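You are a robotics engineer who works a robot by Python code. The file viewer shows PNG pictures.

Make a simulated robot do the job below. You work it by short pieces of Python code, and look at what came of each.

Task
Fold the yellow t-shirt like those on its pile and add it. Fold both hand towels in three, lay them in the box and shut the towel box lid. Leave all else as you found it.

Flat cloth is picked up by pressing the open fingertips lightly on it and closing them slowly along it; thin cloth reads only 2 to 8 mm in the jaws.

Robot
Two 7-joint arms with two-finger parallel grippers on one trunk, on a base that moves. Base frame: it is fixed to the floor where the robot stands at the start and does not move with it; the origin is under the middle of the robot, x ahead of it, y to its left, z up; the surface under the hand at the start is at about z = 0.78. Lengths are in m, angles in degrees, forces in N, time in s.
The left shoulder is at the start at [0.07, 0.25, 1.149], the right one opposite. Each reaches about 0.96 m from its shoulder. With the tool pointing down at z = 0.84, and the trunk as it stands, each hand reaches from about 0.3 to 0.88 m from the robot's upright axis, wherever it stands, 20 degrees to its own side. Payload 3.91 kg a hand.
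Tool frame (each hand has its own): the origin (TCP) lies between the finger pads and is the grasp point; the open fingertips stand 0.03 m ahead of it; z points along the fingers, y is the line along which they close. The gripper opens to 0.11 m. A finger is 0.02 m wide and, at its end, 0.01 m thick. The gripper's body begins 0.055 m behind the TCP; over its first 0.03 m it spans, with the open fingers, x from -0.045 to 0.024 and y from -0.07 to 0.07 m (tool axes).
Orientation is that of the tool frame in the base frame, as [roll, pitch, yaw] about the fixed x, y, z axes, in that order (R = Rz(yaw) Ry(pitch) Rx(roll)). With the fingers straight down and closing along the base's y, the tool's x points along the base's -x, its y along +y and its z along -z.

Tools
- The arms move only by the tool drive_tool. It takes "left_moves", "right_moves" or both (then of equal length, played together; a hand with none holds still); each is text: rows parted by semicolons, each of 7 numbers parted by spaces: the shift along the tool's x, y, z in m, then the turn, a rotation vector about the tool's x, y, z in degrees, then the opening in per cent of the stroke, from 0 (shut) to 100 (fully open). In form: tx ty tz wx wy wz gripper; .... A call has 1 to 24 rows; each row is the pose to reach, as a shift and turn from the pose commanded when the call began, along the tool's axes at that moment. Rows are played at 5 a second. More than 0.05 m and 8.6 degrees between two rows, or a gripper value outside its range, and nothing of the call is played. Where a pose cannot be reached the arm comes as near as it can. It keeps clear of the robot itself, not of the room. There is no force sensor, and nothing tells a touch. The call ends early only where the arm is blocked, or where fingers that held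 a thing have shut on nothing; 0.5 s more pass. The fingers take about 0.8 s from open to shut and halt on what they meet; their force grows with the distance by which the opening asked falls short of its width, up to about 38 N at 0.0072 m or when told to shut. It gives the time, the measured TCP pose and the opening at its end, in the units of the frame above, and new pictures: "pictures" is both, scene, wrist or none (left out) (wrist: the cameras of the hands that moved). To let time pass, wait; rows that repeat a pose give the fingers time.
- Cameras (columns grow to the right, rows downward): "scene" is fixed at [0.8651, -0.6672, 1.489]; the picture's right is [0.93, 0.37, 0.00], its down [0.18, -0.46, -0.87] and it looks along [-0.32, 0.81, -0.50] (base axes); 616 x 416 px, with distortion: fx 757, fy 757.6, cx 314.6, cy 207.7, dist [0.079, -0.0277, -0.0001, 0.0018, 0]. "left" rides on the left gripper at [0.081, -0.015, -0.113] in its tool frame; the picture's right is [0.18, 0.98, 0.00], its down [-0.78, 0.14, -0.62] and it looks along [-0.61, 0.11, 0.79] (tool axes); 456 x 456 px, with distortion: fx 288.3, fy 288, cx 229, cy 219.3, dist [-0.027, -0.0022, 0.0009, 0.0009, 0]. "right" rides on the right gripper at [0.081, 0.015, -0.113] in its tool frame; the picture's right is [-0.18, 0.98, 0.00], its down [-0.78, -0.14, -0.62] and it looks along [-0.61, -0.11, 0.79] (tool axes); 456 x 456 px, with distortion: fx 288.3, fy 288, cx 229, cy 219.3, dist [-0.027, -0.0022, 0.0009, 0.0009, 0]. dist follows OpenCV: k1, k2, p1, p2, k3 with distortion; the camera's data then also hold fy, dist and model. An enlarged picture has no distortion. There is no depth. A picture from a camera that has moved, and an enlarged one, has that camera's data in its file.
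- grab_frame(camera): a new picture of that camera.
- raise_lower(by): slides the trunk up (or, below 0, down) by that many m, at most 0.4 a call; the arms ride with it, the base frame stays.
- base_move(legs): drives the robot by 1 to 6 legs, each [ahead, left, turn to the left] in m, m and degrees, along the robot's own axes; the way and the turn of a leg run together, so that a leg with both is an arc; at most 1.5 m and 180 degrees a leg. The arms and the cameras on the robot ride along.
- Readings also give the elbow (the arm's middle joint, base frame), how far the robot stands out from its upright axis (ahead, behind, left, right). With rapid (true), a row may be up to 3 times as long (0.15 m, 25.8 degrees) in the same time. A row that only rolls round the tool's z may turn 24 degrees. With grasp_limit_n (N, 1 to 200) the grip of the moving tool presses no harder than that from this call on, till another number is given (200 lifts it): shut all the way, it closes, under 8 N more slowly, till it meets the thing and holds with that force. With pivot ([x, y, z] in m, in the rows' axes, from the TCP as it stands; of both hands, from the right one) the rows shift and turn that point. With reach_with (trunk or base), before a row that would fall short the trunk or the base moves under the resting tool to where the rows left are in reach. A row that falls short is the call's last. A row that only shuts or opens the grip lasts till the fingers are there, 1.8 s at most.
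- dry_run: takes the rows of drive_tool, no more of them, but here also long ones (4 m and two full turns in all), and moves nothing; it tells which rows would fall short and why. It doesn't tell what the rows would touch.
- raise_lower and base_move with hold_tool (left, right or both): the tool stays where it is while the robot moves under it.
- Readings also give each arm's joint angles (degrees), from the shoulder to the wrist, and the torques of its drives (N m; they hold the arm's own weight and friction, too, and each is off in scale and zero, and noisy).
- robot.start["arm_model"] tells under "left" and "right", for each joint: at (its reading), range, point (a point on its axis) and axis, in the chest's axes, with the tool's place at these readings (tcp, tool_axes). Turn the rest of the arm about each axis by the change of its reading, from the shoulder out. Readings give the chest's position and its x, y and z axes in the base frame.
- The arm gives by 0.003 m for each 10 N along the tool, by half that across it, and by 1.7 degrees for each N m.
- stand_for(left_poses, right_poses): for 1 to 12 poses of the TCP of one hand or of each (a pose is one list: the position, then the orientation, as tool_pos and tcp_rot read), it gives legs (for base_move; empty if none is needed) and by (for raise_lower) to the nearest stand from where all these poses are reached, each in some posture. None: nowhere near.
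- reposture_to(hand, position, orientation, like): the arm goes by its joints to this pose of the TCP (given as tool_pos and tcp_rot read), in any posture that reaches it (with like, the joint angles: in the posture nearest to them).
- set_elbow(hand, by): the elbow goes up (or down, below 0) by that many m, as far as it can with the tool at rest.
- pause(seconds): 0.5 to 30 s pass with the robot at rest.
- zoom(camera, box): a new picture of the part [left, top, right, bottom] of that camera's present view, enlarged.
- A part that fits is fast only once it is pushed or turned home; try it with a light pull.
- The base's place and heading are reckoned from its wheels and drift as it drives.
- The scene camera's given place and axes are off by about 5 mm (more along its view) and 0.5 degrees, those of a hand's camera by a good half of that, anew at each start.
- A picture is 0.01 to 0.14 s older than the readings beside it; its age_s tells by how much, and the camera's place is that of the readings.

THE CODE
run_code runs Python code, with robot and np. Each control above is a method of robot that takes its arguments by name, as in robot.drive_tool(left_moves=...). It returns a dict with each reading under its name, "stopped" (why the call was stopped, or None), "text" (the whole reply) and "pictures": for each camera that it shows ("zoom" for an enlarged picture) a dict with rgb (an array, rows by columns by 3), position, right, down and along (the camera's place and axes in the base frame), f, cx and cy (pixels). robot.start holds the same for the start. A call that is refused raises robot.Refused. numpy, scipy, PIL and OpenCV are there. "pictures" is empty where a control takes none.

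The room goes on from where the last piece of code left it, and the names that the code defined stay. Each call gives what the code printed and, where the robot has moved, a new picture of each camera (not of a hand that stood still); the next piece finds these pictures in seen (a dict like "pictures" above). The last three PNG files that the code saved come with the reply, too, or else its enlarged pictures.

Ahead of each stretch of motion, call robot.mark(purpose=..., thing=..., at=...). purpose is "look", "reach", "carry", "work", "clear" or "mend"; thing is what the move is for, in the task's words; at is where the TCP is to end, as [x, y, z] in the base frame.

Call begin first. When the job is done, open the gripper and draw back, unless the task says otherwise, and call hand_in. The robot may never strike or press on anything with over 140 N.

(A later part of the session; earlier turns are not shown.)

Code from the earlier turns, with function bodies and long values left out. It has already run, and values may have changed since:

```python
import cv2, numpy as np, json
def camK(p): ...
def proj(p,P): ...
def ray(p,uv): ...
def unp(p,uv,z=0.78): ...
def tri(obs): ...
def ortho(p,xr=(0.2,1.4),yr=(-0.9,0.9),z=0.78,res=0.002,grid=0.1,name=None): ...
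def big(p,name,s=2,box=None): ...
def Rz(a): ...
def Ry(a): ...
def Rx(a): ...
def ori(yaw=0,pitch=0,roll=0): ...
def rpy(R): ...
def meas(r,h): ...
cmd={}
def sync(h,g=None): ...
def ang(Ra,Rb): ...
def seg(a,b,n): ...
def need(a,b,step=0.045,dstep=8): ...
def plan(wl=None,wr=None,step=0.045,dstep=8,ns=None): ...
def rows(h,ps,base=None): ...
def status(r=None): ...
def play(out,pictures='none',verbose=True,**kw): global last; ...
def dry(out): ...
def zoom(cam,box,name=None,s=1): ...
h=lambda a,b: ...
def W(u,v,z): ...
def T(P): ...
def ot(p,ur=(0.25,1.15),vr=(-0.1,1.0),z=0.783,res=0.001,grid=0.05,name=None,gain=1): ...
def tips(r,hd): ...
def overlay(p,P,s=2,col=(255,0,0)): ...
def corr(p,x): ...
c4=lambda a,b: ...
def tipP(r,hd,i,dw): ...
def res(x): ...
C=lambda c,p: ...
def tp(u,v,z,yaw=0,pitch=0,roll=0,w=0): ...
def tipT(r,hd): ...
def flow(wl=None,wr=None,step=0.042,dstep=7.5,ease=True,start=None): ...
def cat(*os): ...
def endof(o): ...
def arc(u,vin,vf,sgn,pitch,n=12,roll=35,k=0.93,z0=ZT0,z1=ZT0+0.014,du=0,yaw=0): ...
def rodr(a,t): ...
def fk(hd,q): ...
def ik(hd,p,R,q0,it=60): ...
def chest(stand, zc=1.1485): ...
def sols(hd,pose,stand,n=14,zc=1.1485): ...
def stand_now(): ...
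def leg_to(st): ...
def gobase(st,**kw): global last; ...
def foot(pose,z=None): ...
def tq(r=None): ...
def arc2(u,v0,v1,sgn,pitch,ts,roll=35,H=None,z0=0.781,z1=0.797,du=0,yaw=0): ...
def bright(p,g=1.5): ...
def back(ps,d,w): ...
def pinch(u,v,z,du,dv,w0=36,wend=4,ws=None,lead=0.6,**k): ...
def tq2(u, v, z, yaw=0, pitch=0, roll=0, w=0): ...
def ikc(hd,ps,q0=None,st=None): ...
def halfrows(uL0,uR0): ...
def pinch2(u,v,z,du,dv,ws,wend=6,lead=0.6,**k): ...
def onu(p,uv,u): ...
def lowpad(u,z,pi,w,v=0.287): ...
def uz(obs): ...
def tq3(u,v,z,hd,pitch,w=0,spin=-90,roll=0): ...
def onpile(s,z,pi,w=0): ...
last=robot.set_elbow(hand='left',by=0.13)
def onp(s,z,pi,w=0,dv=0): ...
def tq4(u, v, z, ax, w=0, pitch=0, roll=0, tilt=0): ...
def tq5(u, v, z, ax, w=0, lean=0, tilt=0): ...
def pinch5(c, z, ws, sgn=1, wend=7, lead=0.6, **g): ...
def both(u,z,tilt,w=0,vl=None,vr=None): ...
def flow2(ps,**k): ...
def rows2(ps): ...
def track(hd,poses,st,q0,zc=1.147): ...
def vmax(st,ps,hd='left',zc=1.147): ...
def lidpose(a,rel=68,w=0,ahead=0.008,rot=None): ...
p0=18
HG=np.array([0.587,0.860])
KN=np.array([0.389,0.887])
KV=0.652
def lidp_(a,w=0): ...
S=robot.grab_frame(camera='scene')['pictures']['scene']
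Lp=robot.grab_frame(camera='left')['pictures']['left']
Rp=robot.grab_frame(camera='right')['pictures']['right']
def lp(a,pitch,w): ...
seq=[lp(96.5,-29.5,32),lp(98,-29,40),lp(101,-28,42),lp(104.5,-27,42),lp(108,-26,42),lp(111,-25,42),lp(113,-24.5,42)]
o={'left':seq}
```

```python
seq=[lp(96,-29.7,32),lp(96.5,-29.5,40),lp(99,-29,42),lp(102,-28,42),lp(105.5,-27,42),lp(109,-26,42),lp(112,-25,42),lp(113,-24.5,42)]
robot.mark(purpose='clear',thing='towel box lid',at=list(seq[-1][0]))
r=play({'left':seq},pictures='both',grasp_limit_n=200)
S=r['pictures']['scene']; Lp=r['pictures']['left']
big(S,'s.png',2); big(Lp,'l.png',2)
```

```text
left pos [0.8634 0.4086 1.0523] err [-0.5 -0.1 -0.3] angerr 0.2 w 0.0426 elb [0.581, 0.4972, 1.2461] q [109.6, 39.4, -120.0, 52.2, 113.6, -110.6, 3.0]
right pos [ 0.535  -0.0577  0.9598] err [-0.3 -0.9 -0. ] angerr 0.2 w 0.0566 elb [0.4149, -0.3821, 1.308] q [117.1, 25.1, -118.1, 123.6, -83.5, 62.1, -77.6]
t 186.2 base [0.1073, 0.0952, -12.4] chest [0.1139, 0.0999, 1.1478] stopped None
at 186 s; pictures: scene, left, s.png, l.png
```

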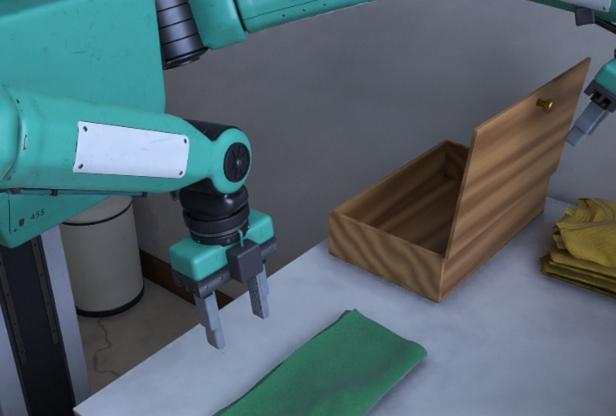

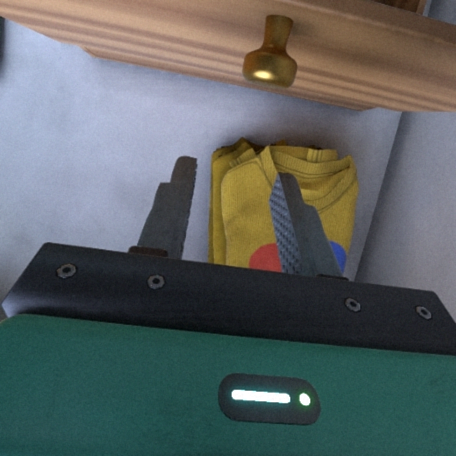

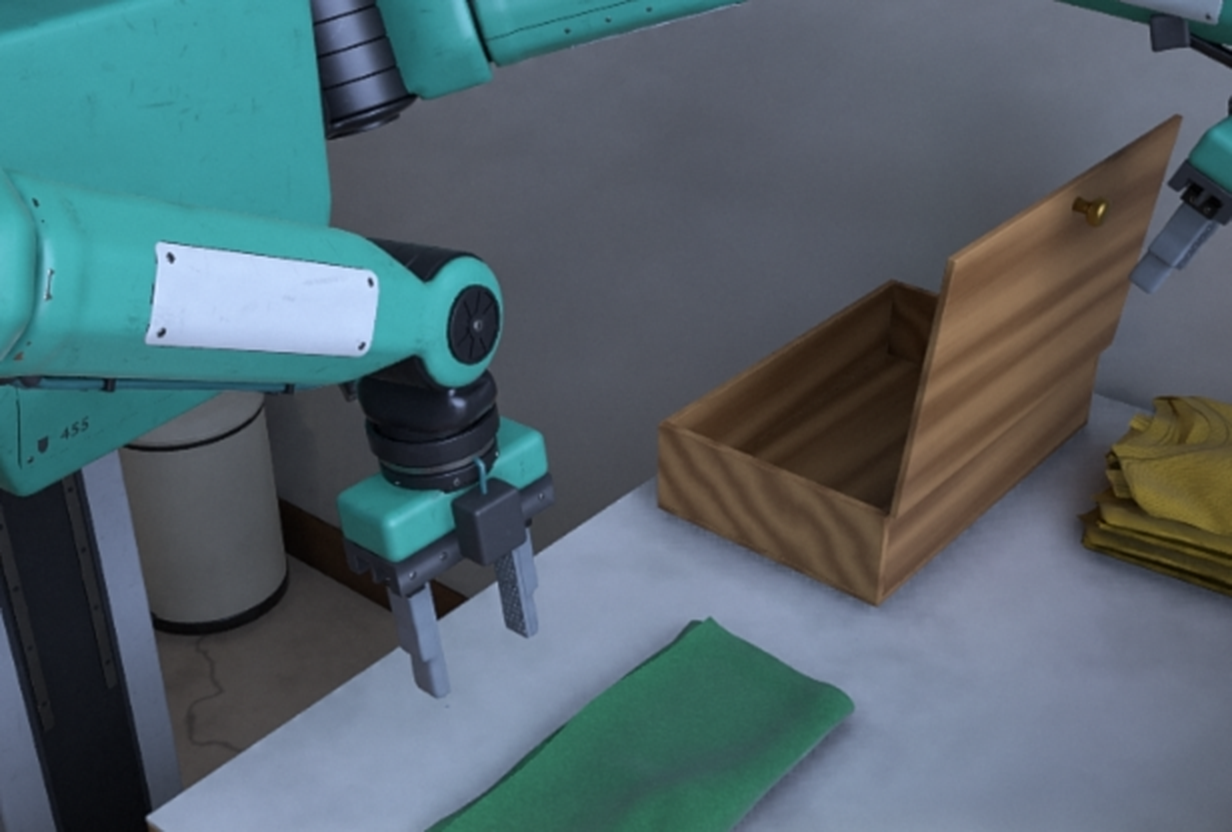

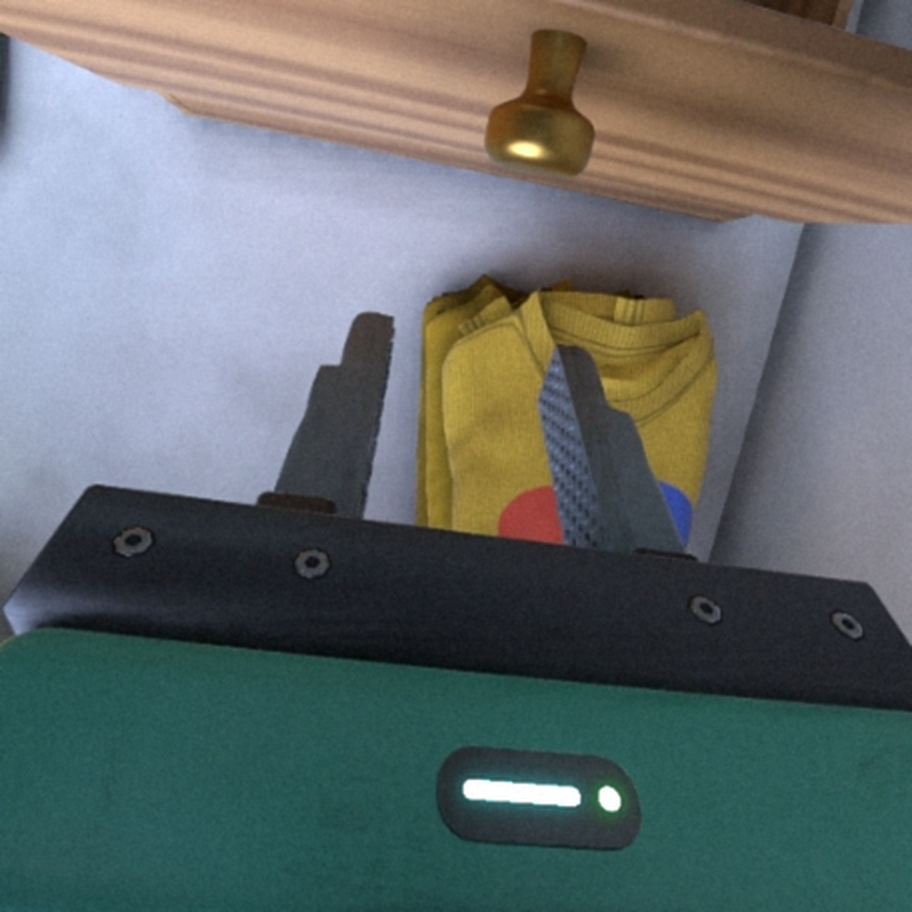

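```python
print(S['position'],S['along'])
wl=[tq2(0.695,0.57,1.052,0,-21,0,46),tq2(0.69,0.42,1.06,0,-14,0,52),tq2(0.645,0.345,1.02,0,-5,0,58),tq5(0.545,0.335,0.93,90,58,-3,-3)]
o=flow(wl); rr=dry(o)
for ps,(q,e,el,wr) in zip(o['left'],track('left',o['left'],stand_now(),last['left_joint angles'])): print(T(ps[0]+0.03*ps[1][:,2]).round(3),q.round(0),np.round(e,4),el.round(3),wr.round(3))
```

```text
[ 0.8651 -0.6672  1.489 ] [-0.3177  0.8084 -0.4955]
13 rows: every row is in reach
[0.689 0.634 1.033] [ 109.   38. -119.   51.  114. -110.    4.] 0.0002 [0.407 0.637 1.248] [0.777 0.634 1.234]
[0.693 0.596 1.047] [ 111.   37. -118.   56.  116. -109.    9.] 0.0 [0.407 0.633 1.259] [0.776 0.596 1.25 ]
[0.696 0.557 1.053] [ 112.   36. -117.   60.  117. -108.   15.] 0.0 [0.409 0.628 1.266] [0.772 0.557 1.259]
[0.698 0.518 1.056] [ 113.   35. -116.   64.  118. -105.   20.] 0.0 [0.412 0.621 1.272] [0.768 0.518 1.265]
[0.698 0.478 1.059] [ 113.   34. -115.   68.  119. -103.   25.] 0.0 [0.416 0.613 1.278] [0.761 0.478 1.269]
[0.694 0.438 1.06 ] [ 114.   32. -114.   72.  120. -100.   30.] 0.0 [0.42  0.604 1.284] [0.751 0.438 1.272]
[0.684 0.4   1.056] [ 115.   32. -113.   78.  120.  -96.   36.] 0.0 [0.419 0.602 1.29 ] [0.73  0.4   1.272]
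[0.668 0.367 1.041] [ 115.   32. -113.   86.  118.  -90.   42.] 0.0 [0.417 0.603 1.292] [0.702 0.367 1.259]
[0.645 0.345 1.02 ] [ 116.   34. -113.   94.  115.  -84.   49.] 0.0 [0.412 0.61  1.292] [0.665 0.345 1.239]
[0.616 0.336 0.996] [ 116.   36. -114.  103.  112.  -78.   54.] 0.0 [0.401 0.625 1.288] [0.626 0.339 1.216]
[0.587 0.33  0.97 ] [ 116.   39. -116.  111.  107.  -73.   60.] 0.0 [0.392 0.639 1.281] [0.588 0.337 1.19 ]
[0.559 0.332 0.943] [ 115.   41. -118.  118.  101.  -69.   65.] 0.0 [0.382 0.653 1.272] [0.551 0.342 1.163]
[0.545 0.335 0.93 ] [ 114.   43. -119.  121.   98.  -67.   67.] 0.0 [0.376 0.661 1.267] [0.534 0.346 1.149]
at 186 s; pictures: scene
```

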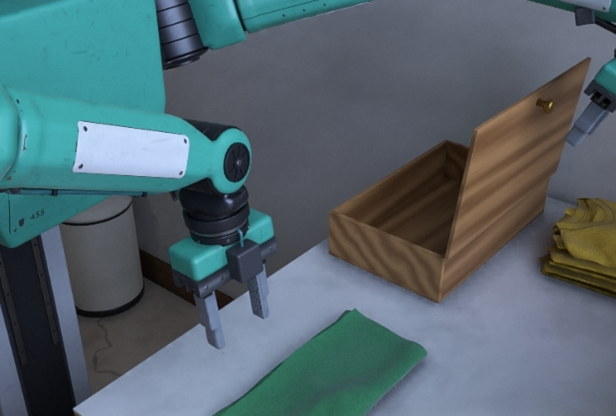

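```python
def segd(a,b,P):
    t=np.clip((P-a)@(b-a)/((b-a)@(b-a)),0,1); return np.linalg.norm(P-a-t[:,None]*(b-a),axis=1).min()
LIDP=np.array([[0.587+0.0225*s-0.004,v,0.86+0.214*s] for s in np.linspace(0,1,12) for v in np.linspace(0.473,0.836,20)])
tr=track('left',o['left']+[tq5(0.565,0.336,z,90,58,0,-6) for z in (0.88,0.83,0.78)],stand_now(),last['left_joint angles'])
print([round(segd(el,wr,LIDP),3) for q,e,el,wr in tr]); print(tr[-1])
robot.mark(purpose='reach',thing='green hand towel',at=list(tq5(0.565,0.336,0.78,90,58,0,-6)[0]))
r=play(o,pictures='both')
S=r['pictures']['scene']; Lp=r['pictures']['left']; Rp=robot.grab_frame(camera='right')['pictures']['right']
ot(C('left',Lp),(0.42,0.72),(0.2,0.5),0.788,0.0004,0.02,'l_o.png',1.3)
ot(C('right',Rp),(0.42,0.72),(-0.03,0.27),0.788,0.0004,0.02,'r_o.png',1.3)
big(Lp,'l.png',2)
```

```text
[np.float64(0.167), np.float64(0.18), np.float64(0.189), np.float64(0.194), np.float64(0.199), np.float64(0.203), np.float64(0.205), np.float64(0.198), np.float64(0.188), np.float64(0.175), np.float64(0.164), np.float64(0.157), np.float64(0.155), np.float64(0.106), np.float64(0.091), np.float64(0.086)]
(array([  98.50547769,   38.67682515, -125.09283597,  110.98861906,
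         88.69781655,  -54.41795295,   64.41017046]), np.float64(1.3238431703896266e-05), array([0.4171, 0.6427, 1.1858]), array([0.5651, 0.359 , 0.9988]))
left pos [0.6193 0.1553 0.9597] err [-0.7 -0.1 -0.2] angerr 0.3 w 0.0578 elb [0.562, 0.5149, 1.274] q [116.2, 41.8, -120.3, 121.8, 98.9, -65.9, 68.6]
right pos [ 0.5351 -0.0583  0.9596] err [-0.2 -1.5 -0.2] angerr 0.2 w 0.0566 elb [0.414, -0.382, 1.307] q [117.2, 25.2, -118.0, 123.5, -83.3, 62.2, -77.9]
t 189.1 base [0.1073, 0.0952, -12.4] chest [0.1132, 0.0998, 1.1462] stopped None
at 189 s; pictures: scene, left, l_o.png, r_o.png, l.png
```

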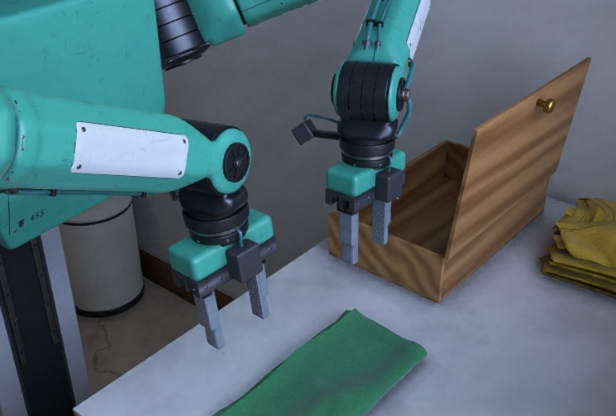

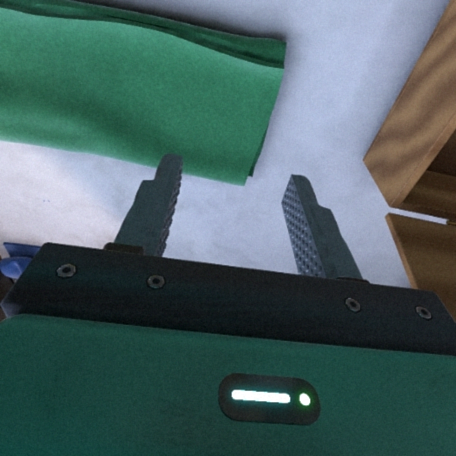

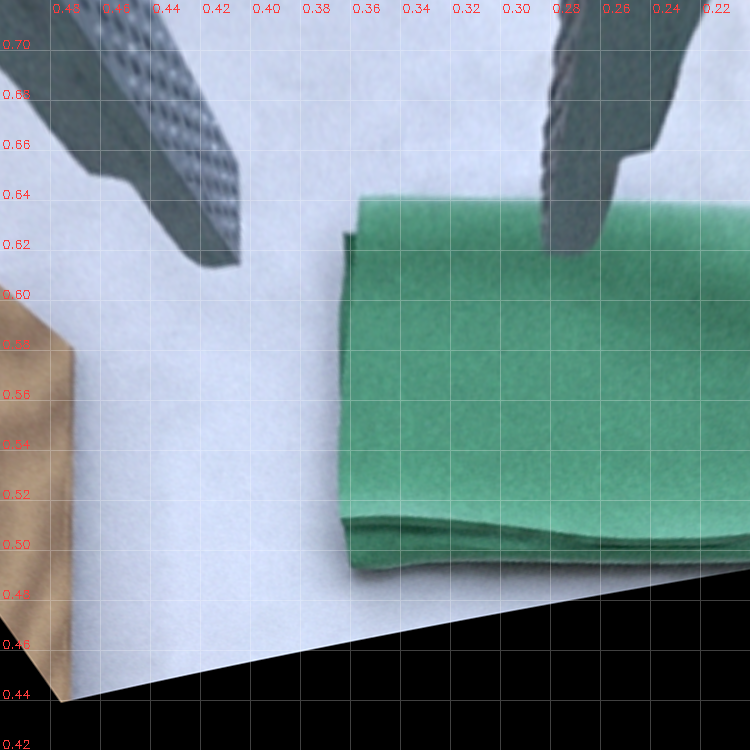

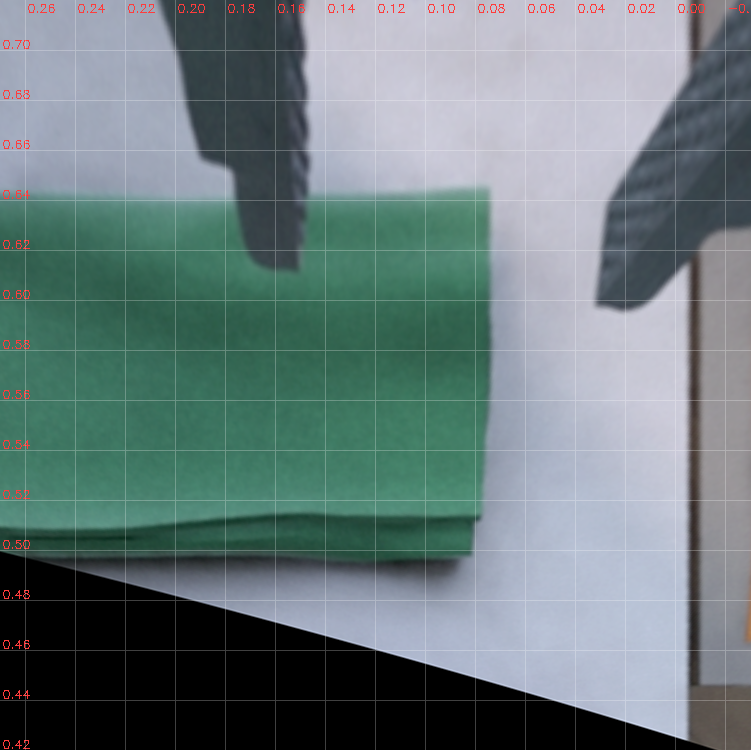

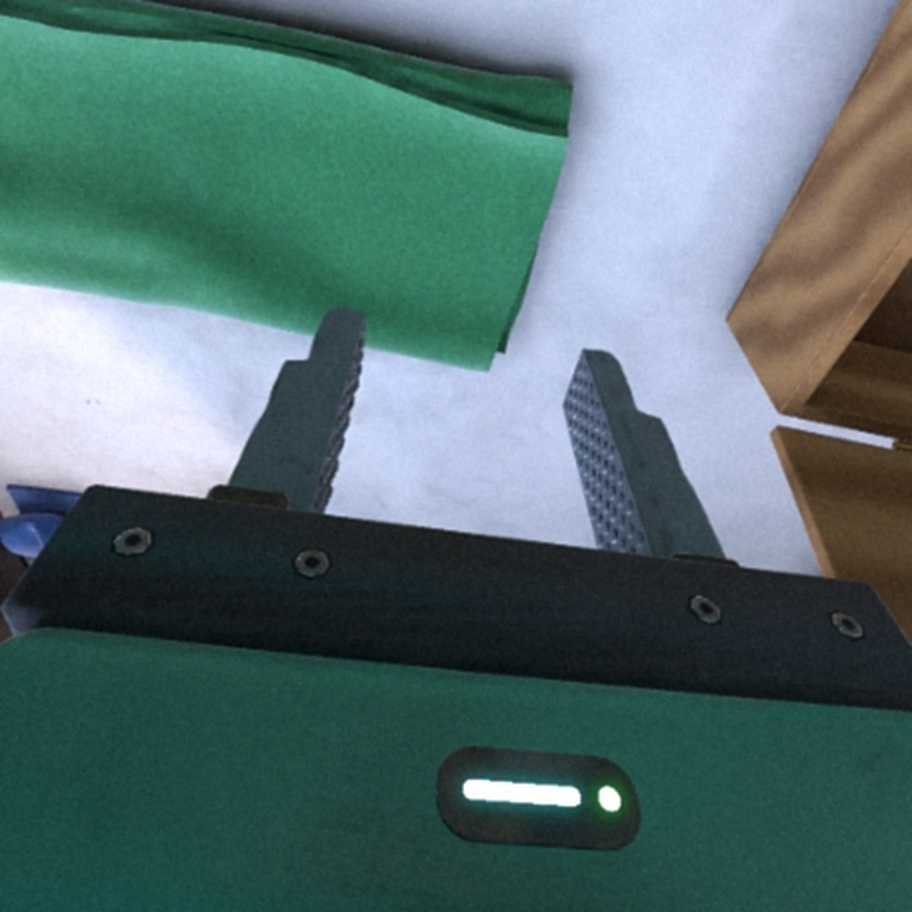

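```python
def endpose(s,u,vo,zlow,w,tilt,lean=-10,wcmd=None,ax=90):
    # s=+1: outer finger at +v. vo: inner face of the outer finger's tip, zlow: its lowest corner
    ps=tq5(u,0.0,0.8,ax,w,lean,-s*tilt); F=np.array([T(x) for x in foot(ps)])
    out=F[4:] if s>0 else F[:4]
    ps=tq5(u+(u-out[:2,0].mean()),vo-out[:2,1].mean(),0.8+zlow-out[:,2].min(),ax,w if wcmd is None else wcmd,lean,-s*tilt)
    return ps
def corners(r,hd):
    p,R=meas(r,hd); F=np.array([T(x) for x in foot([p,R,r[hd+'_gripper_width']*1000/1.1])])
    return dict(neg=(F[:2,1].mean().round(4),F[:4,2].min().round(4)),pos=(F[4:6,1].mean().round(4),F[4:,2].min().round(4)),u=F[:,0].mean().round(4))
for lean in (0,-8,-12):
  for w,t,vo in ((58,7,0.367),(24,16,0.333)):
    ps=endpose(1,0.567,vo,0.778,w,t,lean); q,e,el,wr=track('left',[ps],stand_now(),last['left_joint angles'])[0]
    print(lean,w,t,round(segd(el,wr,LIDP),3),q.round(0),el.round(3),wr.round(3))
print(np.array([T(x) for x in foot(endpose(1,0.567,0.367,0.778,58,7,-8))]).round(4))
print(np.array([T(x) for x in foot(endpose(-1,0.57,0.071,0.778,58,7,-8))]).round(4))
print(last['left_joint torques'],last['right_joint torques'])
```

```text
0 58 7 0.083 [ 100.   39. -126.  111.   90.  -53.   63.] [0.415 0.644 1.192] [0.567 0.365 1.001]
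0 24 16 0.075 [  97.   42. -123.  111.   95.  -47.   57.] [0.401 0.661 1.175] [0.567 0.382 0.996]
-8 58 7 0.104 [ 101.   40. -128.  116.   77.  -49.   73.] [0.407 0.652 1.196] [0.536 0.365 1.   ]
-8 24 16 0.097 [  98.   44. -126.  116.   81.  -43.   66.] [0.392 0.669 1.18 ] [0.537 0.382 0.995]
-12 58 7 0.115 [ 101.   41. -129.  119.   70.  -48.   78.] [0.403 0.656 1.196] [0.521 0.365 0.998]
-12 24 16 0.108 [  98.   45. -127.  118.   73.  -41.   72.] [0.388 0.672 1.18 ] [0.522 0.382 0.993]
[[0.5561 0.3094 0.7862]
 [0.5759 0.3094 0.789 ]
 [0.5757 0.2995 0.7902]
 [0.5559 0.2995 0.7874]
 [0.5571 0.367  0.7792]
 [0.5769 0.367  0.782 ]
 [0.5771 0.3769 0.7808]
 [0.5573 0.3769 0.778 ]]
[[0.5601 0.071  0.7792]
 [0.5799 0.071  0.782 ]
 [0.5801 0.0611 0.7808]
 [0.5603 0.0611 0.778 ]
 [0.5591 0.1286 0.7862]
 [0.5789 0.1286 0.789 ]
 [0.5787 0.1385 0.7902]
 [0.5589 0.1385 0.7874]]
[18.65, -3.12, 8.82, -2.4, 0.14, -0.04, -0.03] [20.75, -0.63, 8.62, -1.99, 0.05, -0.13, 0.1]
at 189 s; pictures: none, as the robot has not moved
```

```python
LL,LR=-5,-2
gl=lambda vo,z,w,t,wc=None: endpose(1,0.567,vo,z,w,t,LL,wc)
gr=lambda vo,z,w,t,wc=None: endpose(-1,0.570,vo,z,w,t,LR,wc)
o=flow([gl(0.368,0.85,58,6),gl(0.3675,0.803,58,7)],[gr(0.070,0.85,58,6),gr(0.0705,0.803,58,7)],ease=True)
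o=cat(o,{'left':[gl(0.3675,z,58,7) for z in (0.79,0.782,0.778)],'right':[gr(0.0705,z,58,7) for z in (0.79,0.782,0.778)]})
rr=dry(o)
if 'every' in rr['text']:
    r=play(o,pictures='both'); tq(r)
    print(corners(r,'left'),corners(r,'right'))
    big(r['pictures']['left'],'l.png',2); big(r['pictures']['right'],'r.png',2)
    zoom('scene',[200,250,480,416],'z.png',1.5)
```

```text
8 rows: every row is in reach
left pos [0.6408 0.1544 0.8141] err [-0.7 -0.2  0.8] angerr 0.2 w 0.0578 elb [0.5891, 0.5058, 1.1811] q [97.5, 41.2, -123.4, 115.0, 80.1, -53.5, 69.9]
right pos [ 0.5707 -0.0835  0.8138] err [-0.3 -1.7  0.9] angerr 0.2 w 0.0566 elb [0.4429, -0.393, 1.2082] q [100.7, 25.5, -126.7, 113.1, -96.4, 49.8, -87.6]
t 191.2 base [0.1073, 0.0952, -12.4] chest [0.1131, 0.0995, 1.1506] stopped None
tips [0.5661 0.3382 0.7844] [0.5701 0.0976 0.784 ] tq [19.98, -0.23, 7.66, 0.75] [21.84, -0.05, 7.69, 0.45]
{'neg': (np.float64(0.3095), np.float64(0.7871)), 'pos': (np.float64(0.3669), np.float64(0.7788)), 'u': np.float64(0.5661)} {'neg': (np.float64(0.0696), np.float64(0.779)), 'pos': (np.float64(0.1257), np.float64(0.7871)), 'u': np.float64(0.5701)}
at 191 s; pictures: scene, right, left, l.png, r.png, z.png
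```

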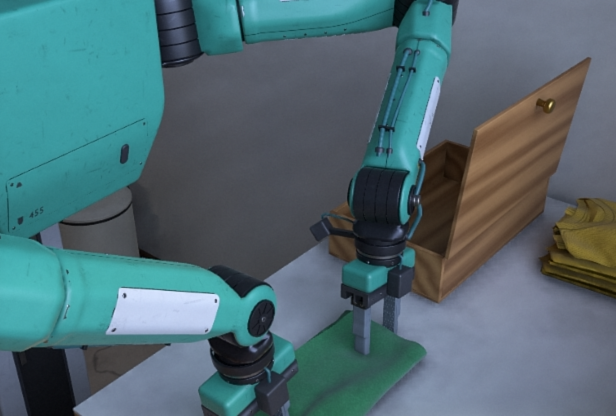

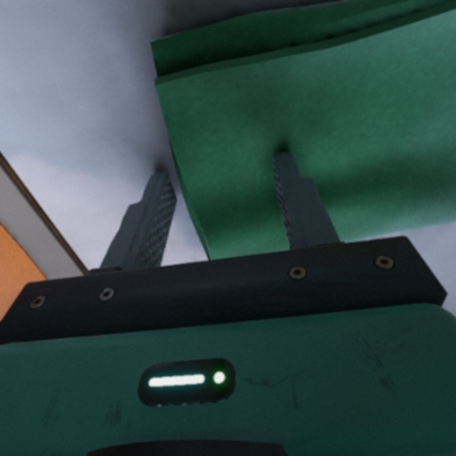

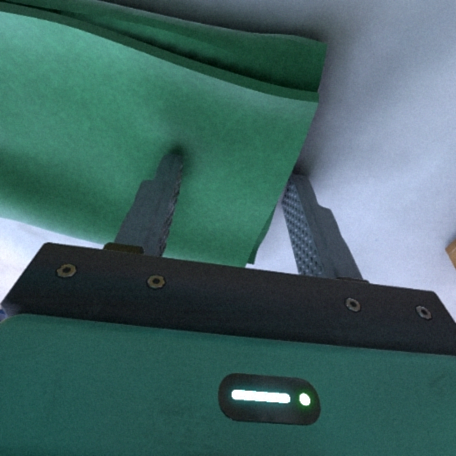

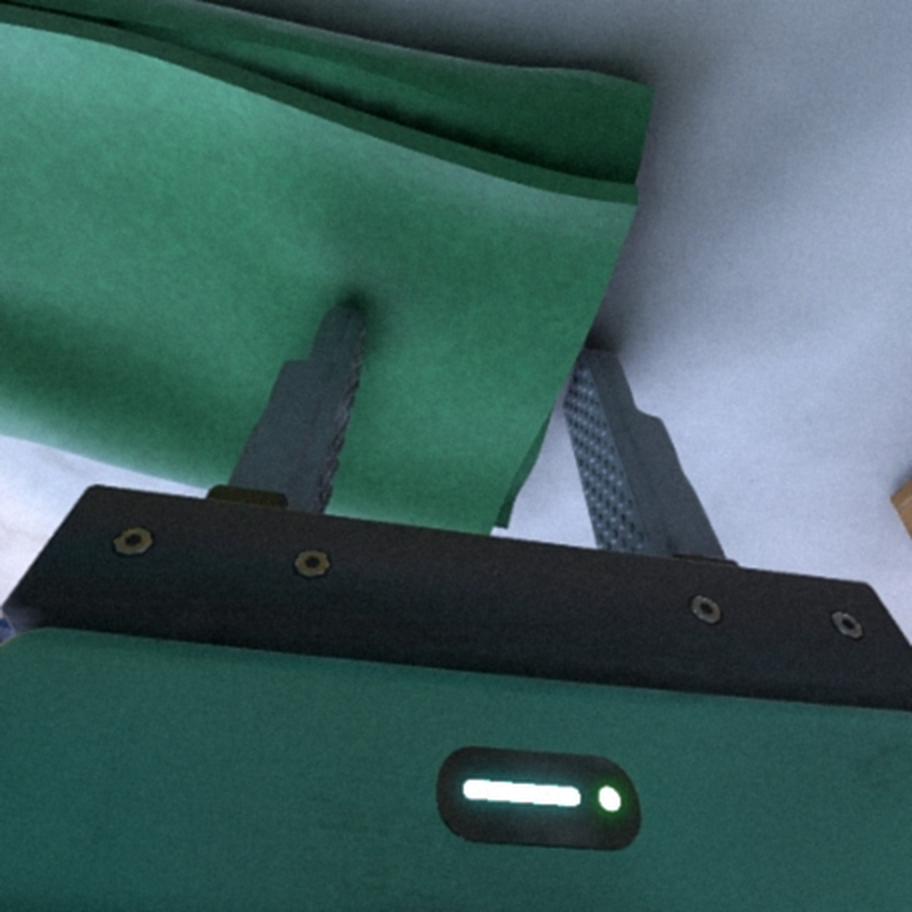

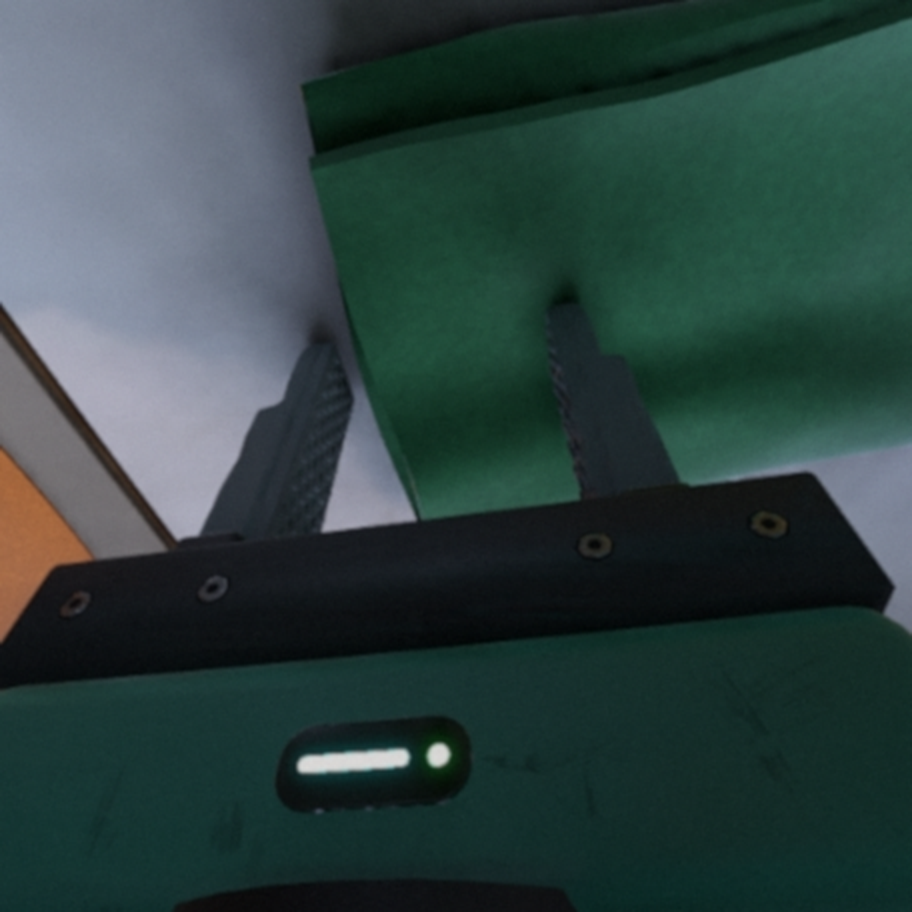

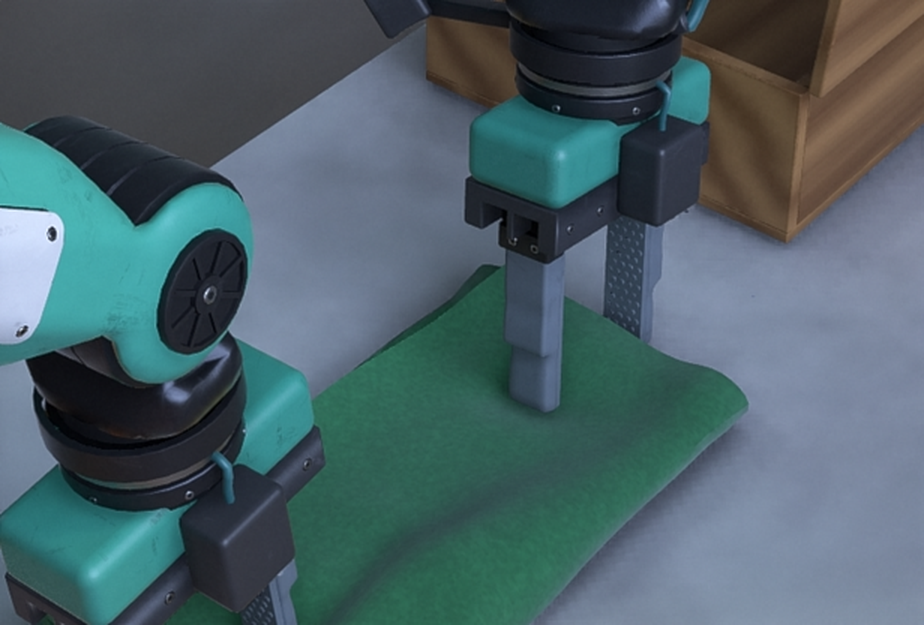

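```python
def endpinch(g,s,vi,ws,ts,zlow,wend=17,lead=0.6):
    out=[]
    for i,(w,t) in enumerate(zip(ws,ts)):
        wn=ws[min(i+1,len(ws)-1)]; we=max(w+(wn-w)*lead,wend)
        out.append(g(vi+s*we/1000*np.cos(np.radians(t)),zlow,we,t,w))
    return out+[out[-1]]
ws=[52,46,40,34,28,22,15,7,0]; ts=[7.3,7.8,8.3,9,9.7,10.5,11,11,11]
o={'left':endpinch(gl,1,0.3099,ws,ts,0.7772),'right':endpinch(gr,-1,0.1281,ws,ts,0.7772)}
rr=dry(o)
if 'every' in rr['text']:
    r=play(o,pictures='both',grasp_limit_n=200); tq(r)
    print(corners(r,'left'),corners(r,'right'))
    big(r['pictures']['left'],'l.png',2); big(r['pictures']['right'],'r.png',2)
    zoom('scene',[200,250,480,416],'z.png',1.5)
```

```text
10 rows: every row is in reach
left pos [0.6359 0.1367 0.8144] err [-0.2 -0.4  3.5] angerr 0.4 w 0.011 elb [0.5899, 0.505, 1.1719] q [95.7, 41.1, -121.5, 114.7, 80.6, -50.7, 69.4]
right pos [ 0.5758 -0.0665  0.8143] err [-0.8 -2.1  3.8] angerr 0.4 w 0.0091 elb [0.4449, -0.393, 1.1979] q [99.2, 25.5, -125.1, 112.6, -97.8, 47.1, -87.1]
t 193.4 base [0.1073, 0.0952, -12.4] chest [0.1119, 0.0992, 1.1505] stopped None
tips [0.567  0.3177 0.7851] [0.57   0.1175 0.7849] tq [16.39, -0.42, 5.07, 1.0] [19.56, -1.27, 5.54, 1.24]
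{'neg': (np.float64(0.3123), np.float64(0.7853)), 'pos': (np.float64(0.3231), np.float64(0.7812)), 'u': np.float64(0.567)} {'neg': (np.float64(0.1131), np.float64(0.7817)), 'pos': (np.float64(0.122), np.float64(0.7854)), 'u': np.float64(0.57)}
at 193 s; pictures: scene, right, left, l.png, r.png, z.png
```

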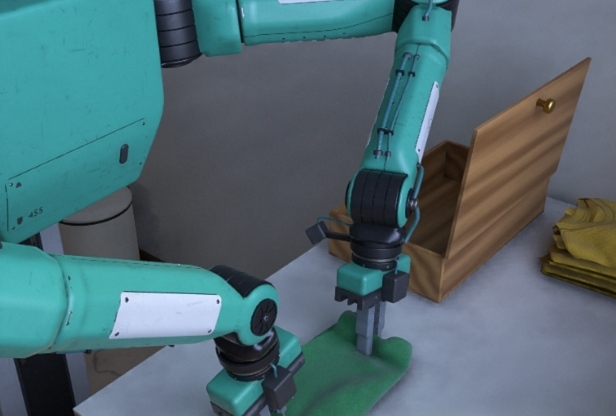

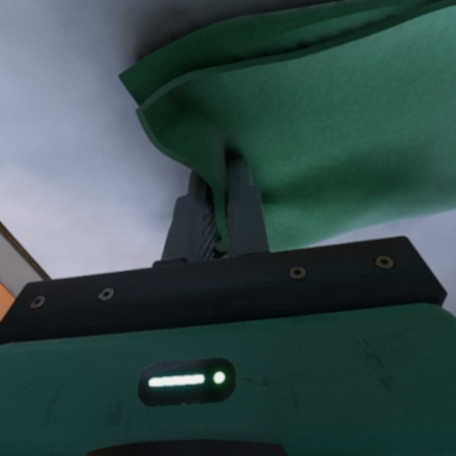

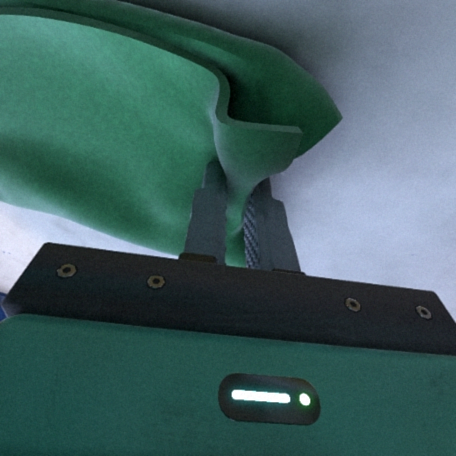

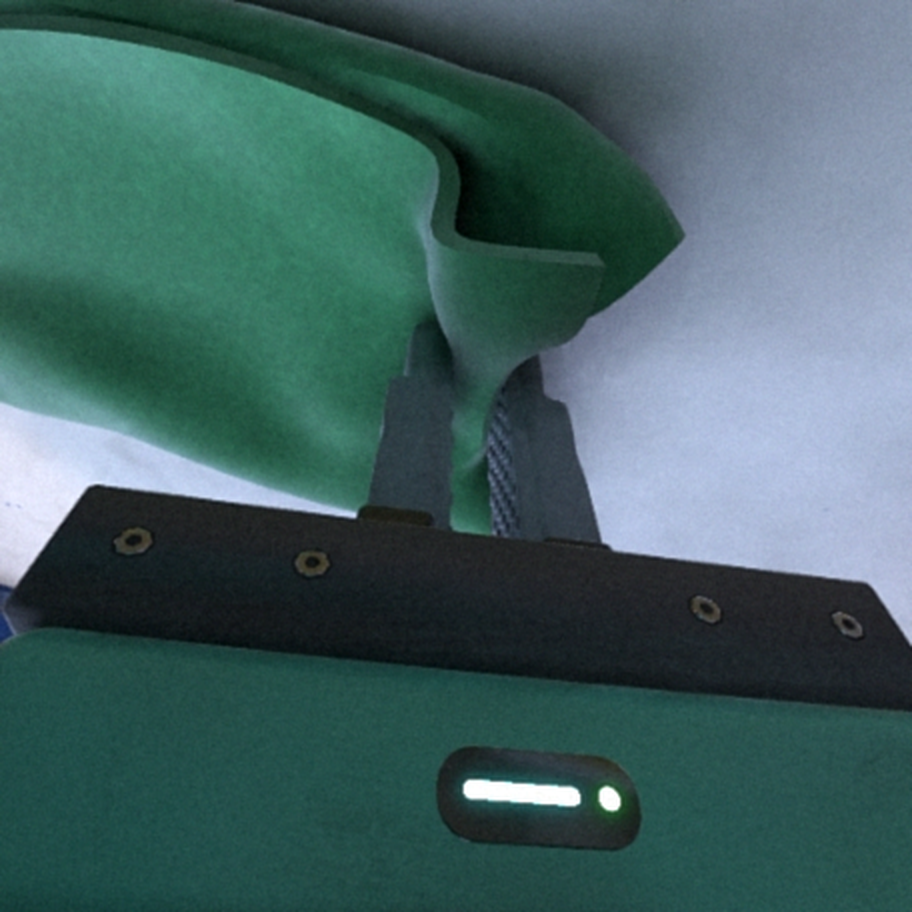

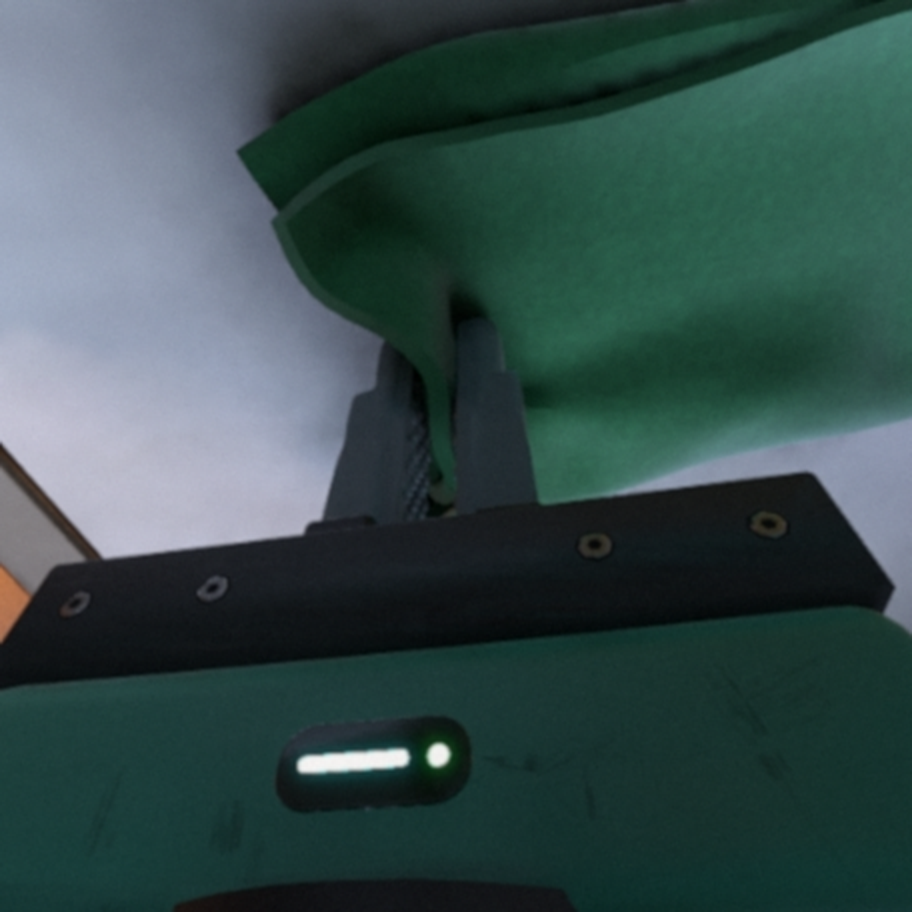

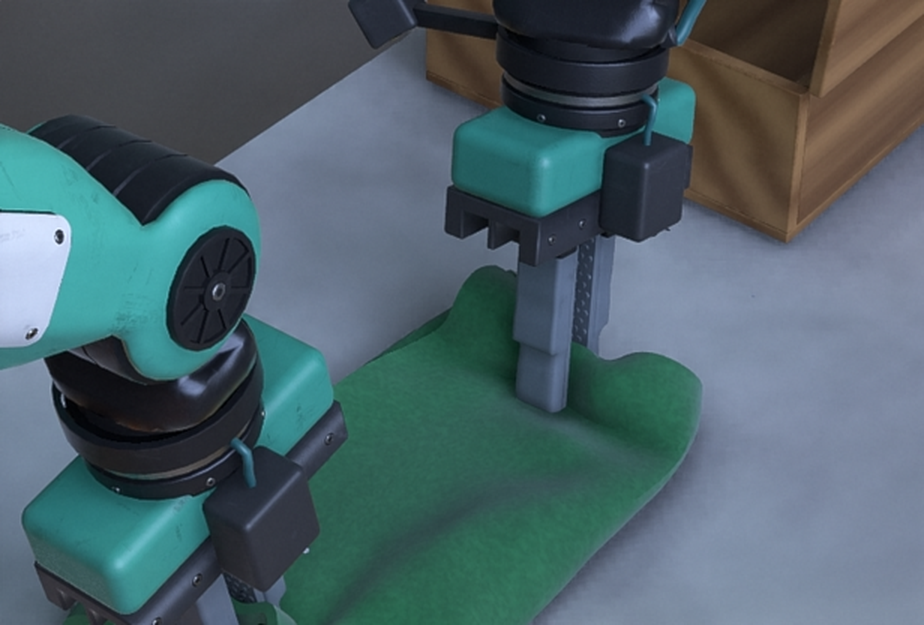

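```python
def hold(u,vc,z,tl=11,tr_=None,half=0.100,ll=LL,lr=LR,w=0,du=0.0015):
    return (tq5(u-du,vc+half,z,90,w,ll,-tl),tq5(u+du,vc-half,z,90,w,lr,tl if tr_ is None else tr_))
o=flow2([hold(0.5685,0.2185,0.80,11,half=0.0995),hold(0.562,0.2185,0.85,10,half=0.0995),hold(0.545,0.2185,0.90,9,half=0.0995)],step=0.022)
rr=dry(o)
if 'every' in rr['text']:
    robot.mark(purpose='carry',thing='green hand towel',at=list(W(0.478,0.754,0.825)))
    r=play(o,pictures='both'); tq(r)
    big(r['pictures']['left'],'l.png',2); big(r['pictures']['right'],'r.png',2)
    zoom('scene',[180,200,480,416],'z.png',1.5)
```

```text
7 rows: every row is in reach
left pos [0.613  0.1426 0.9295] err [-0.4 -0.4 -0. ] angerr 0.4 w 0.0106 elb [0.568, 0.526, 1.2361] q [109.1, 44.2, -117.4, 123.2, 92.6, -60.8, 70.3]
right pos [ 0.5544 -0.058   0.9298] err [ 0.  -1.1  0.2] angerr 0.1 w 0.008 elb [0.417, -0.4011, 1.271] q [111.5, 28.0, -118.4, 120.1, -84.3, 56.5, -88.0]
t 195.4 base [0.1073, 0.0952, -12.4] chest [0.1134, 0.0993, 1.1469] stopped None
tips [0.5431 0.3174 0.9   ] [0.5468 0.118  0.9002] tq [19.89, -2.31, 9.23, -0.96] [21.72, -0.07, 9.12, -0.87]
at 195 s; pictures: scene, right, left, l.png, r.png, z.png
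```

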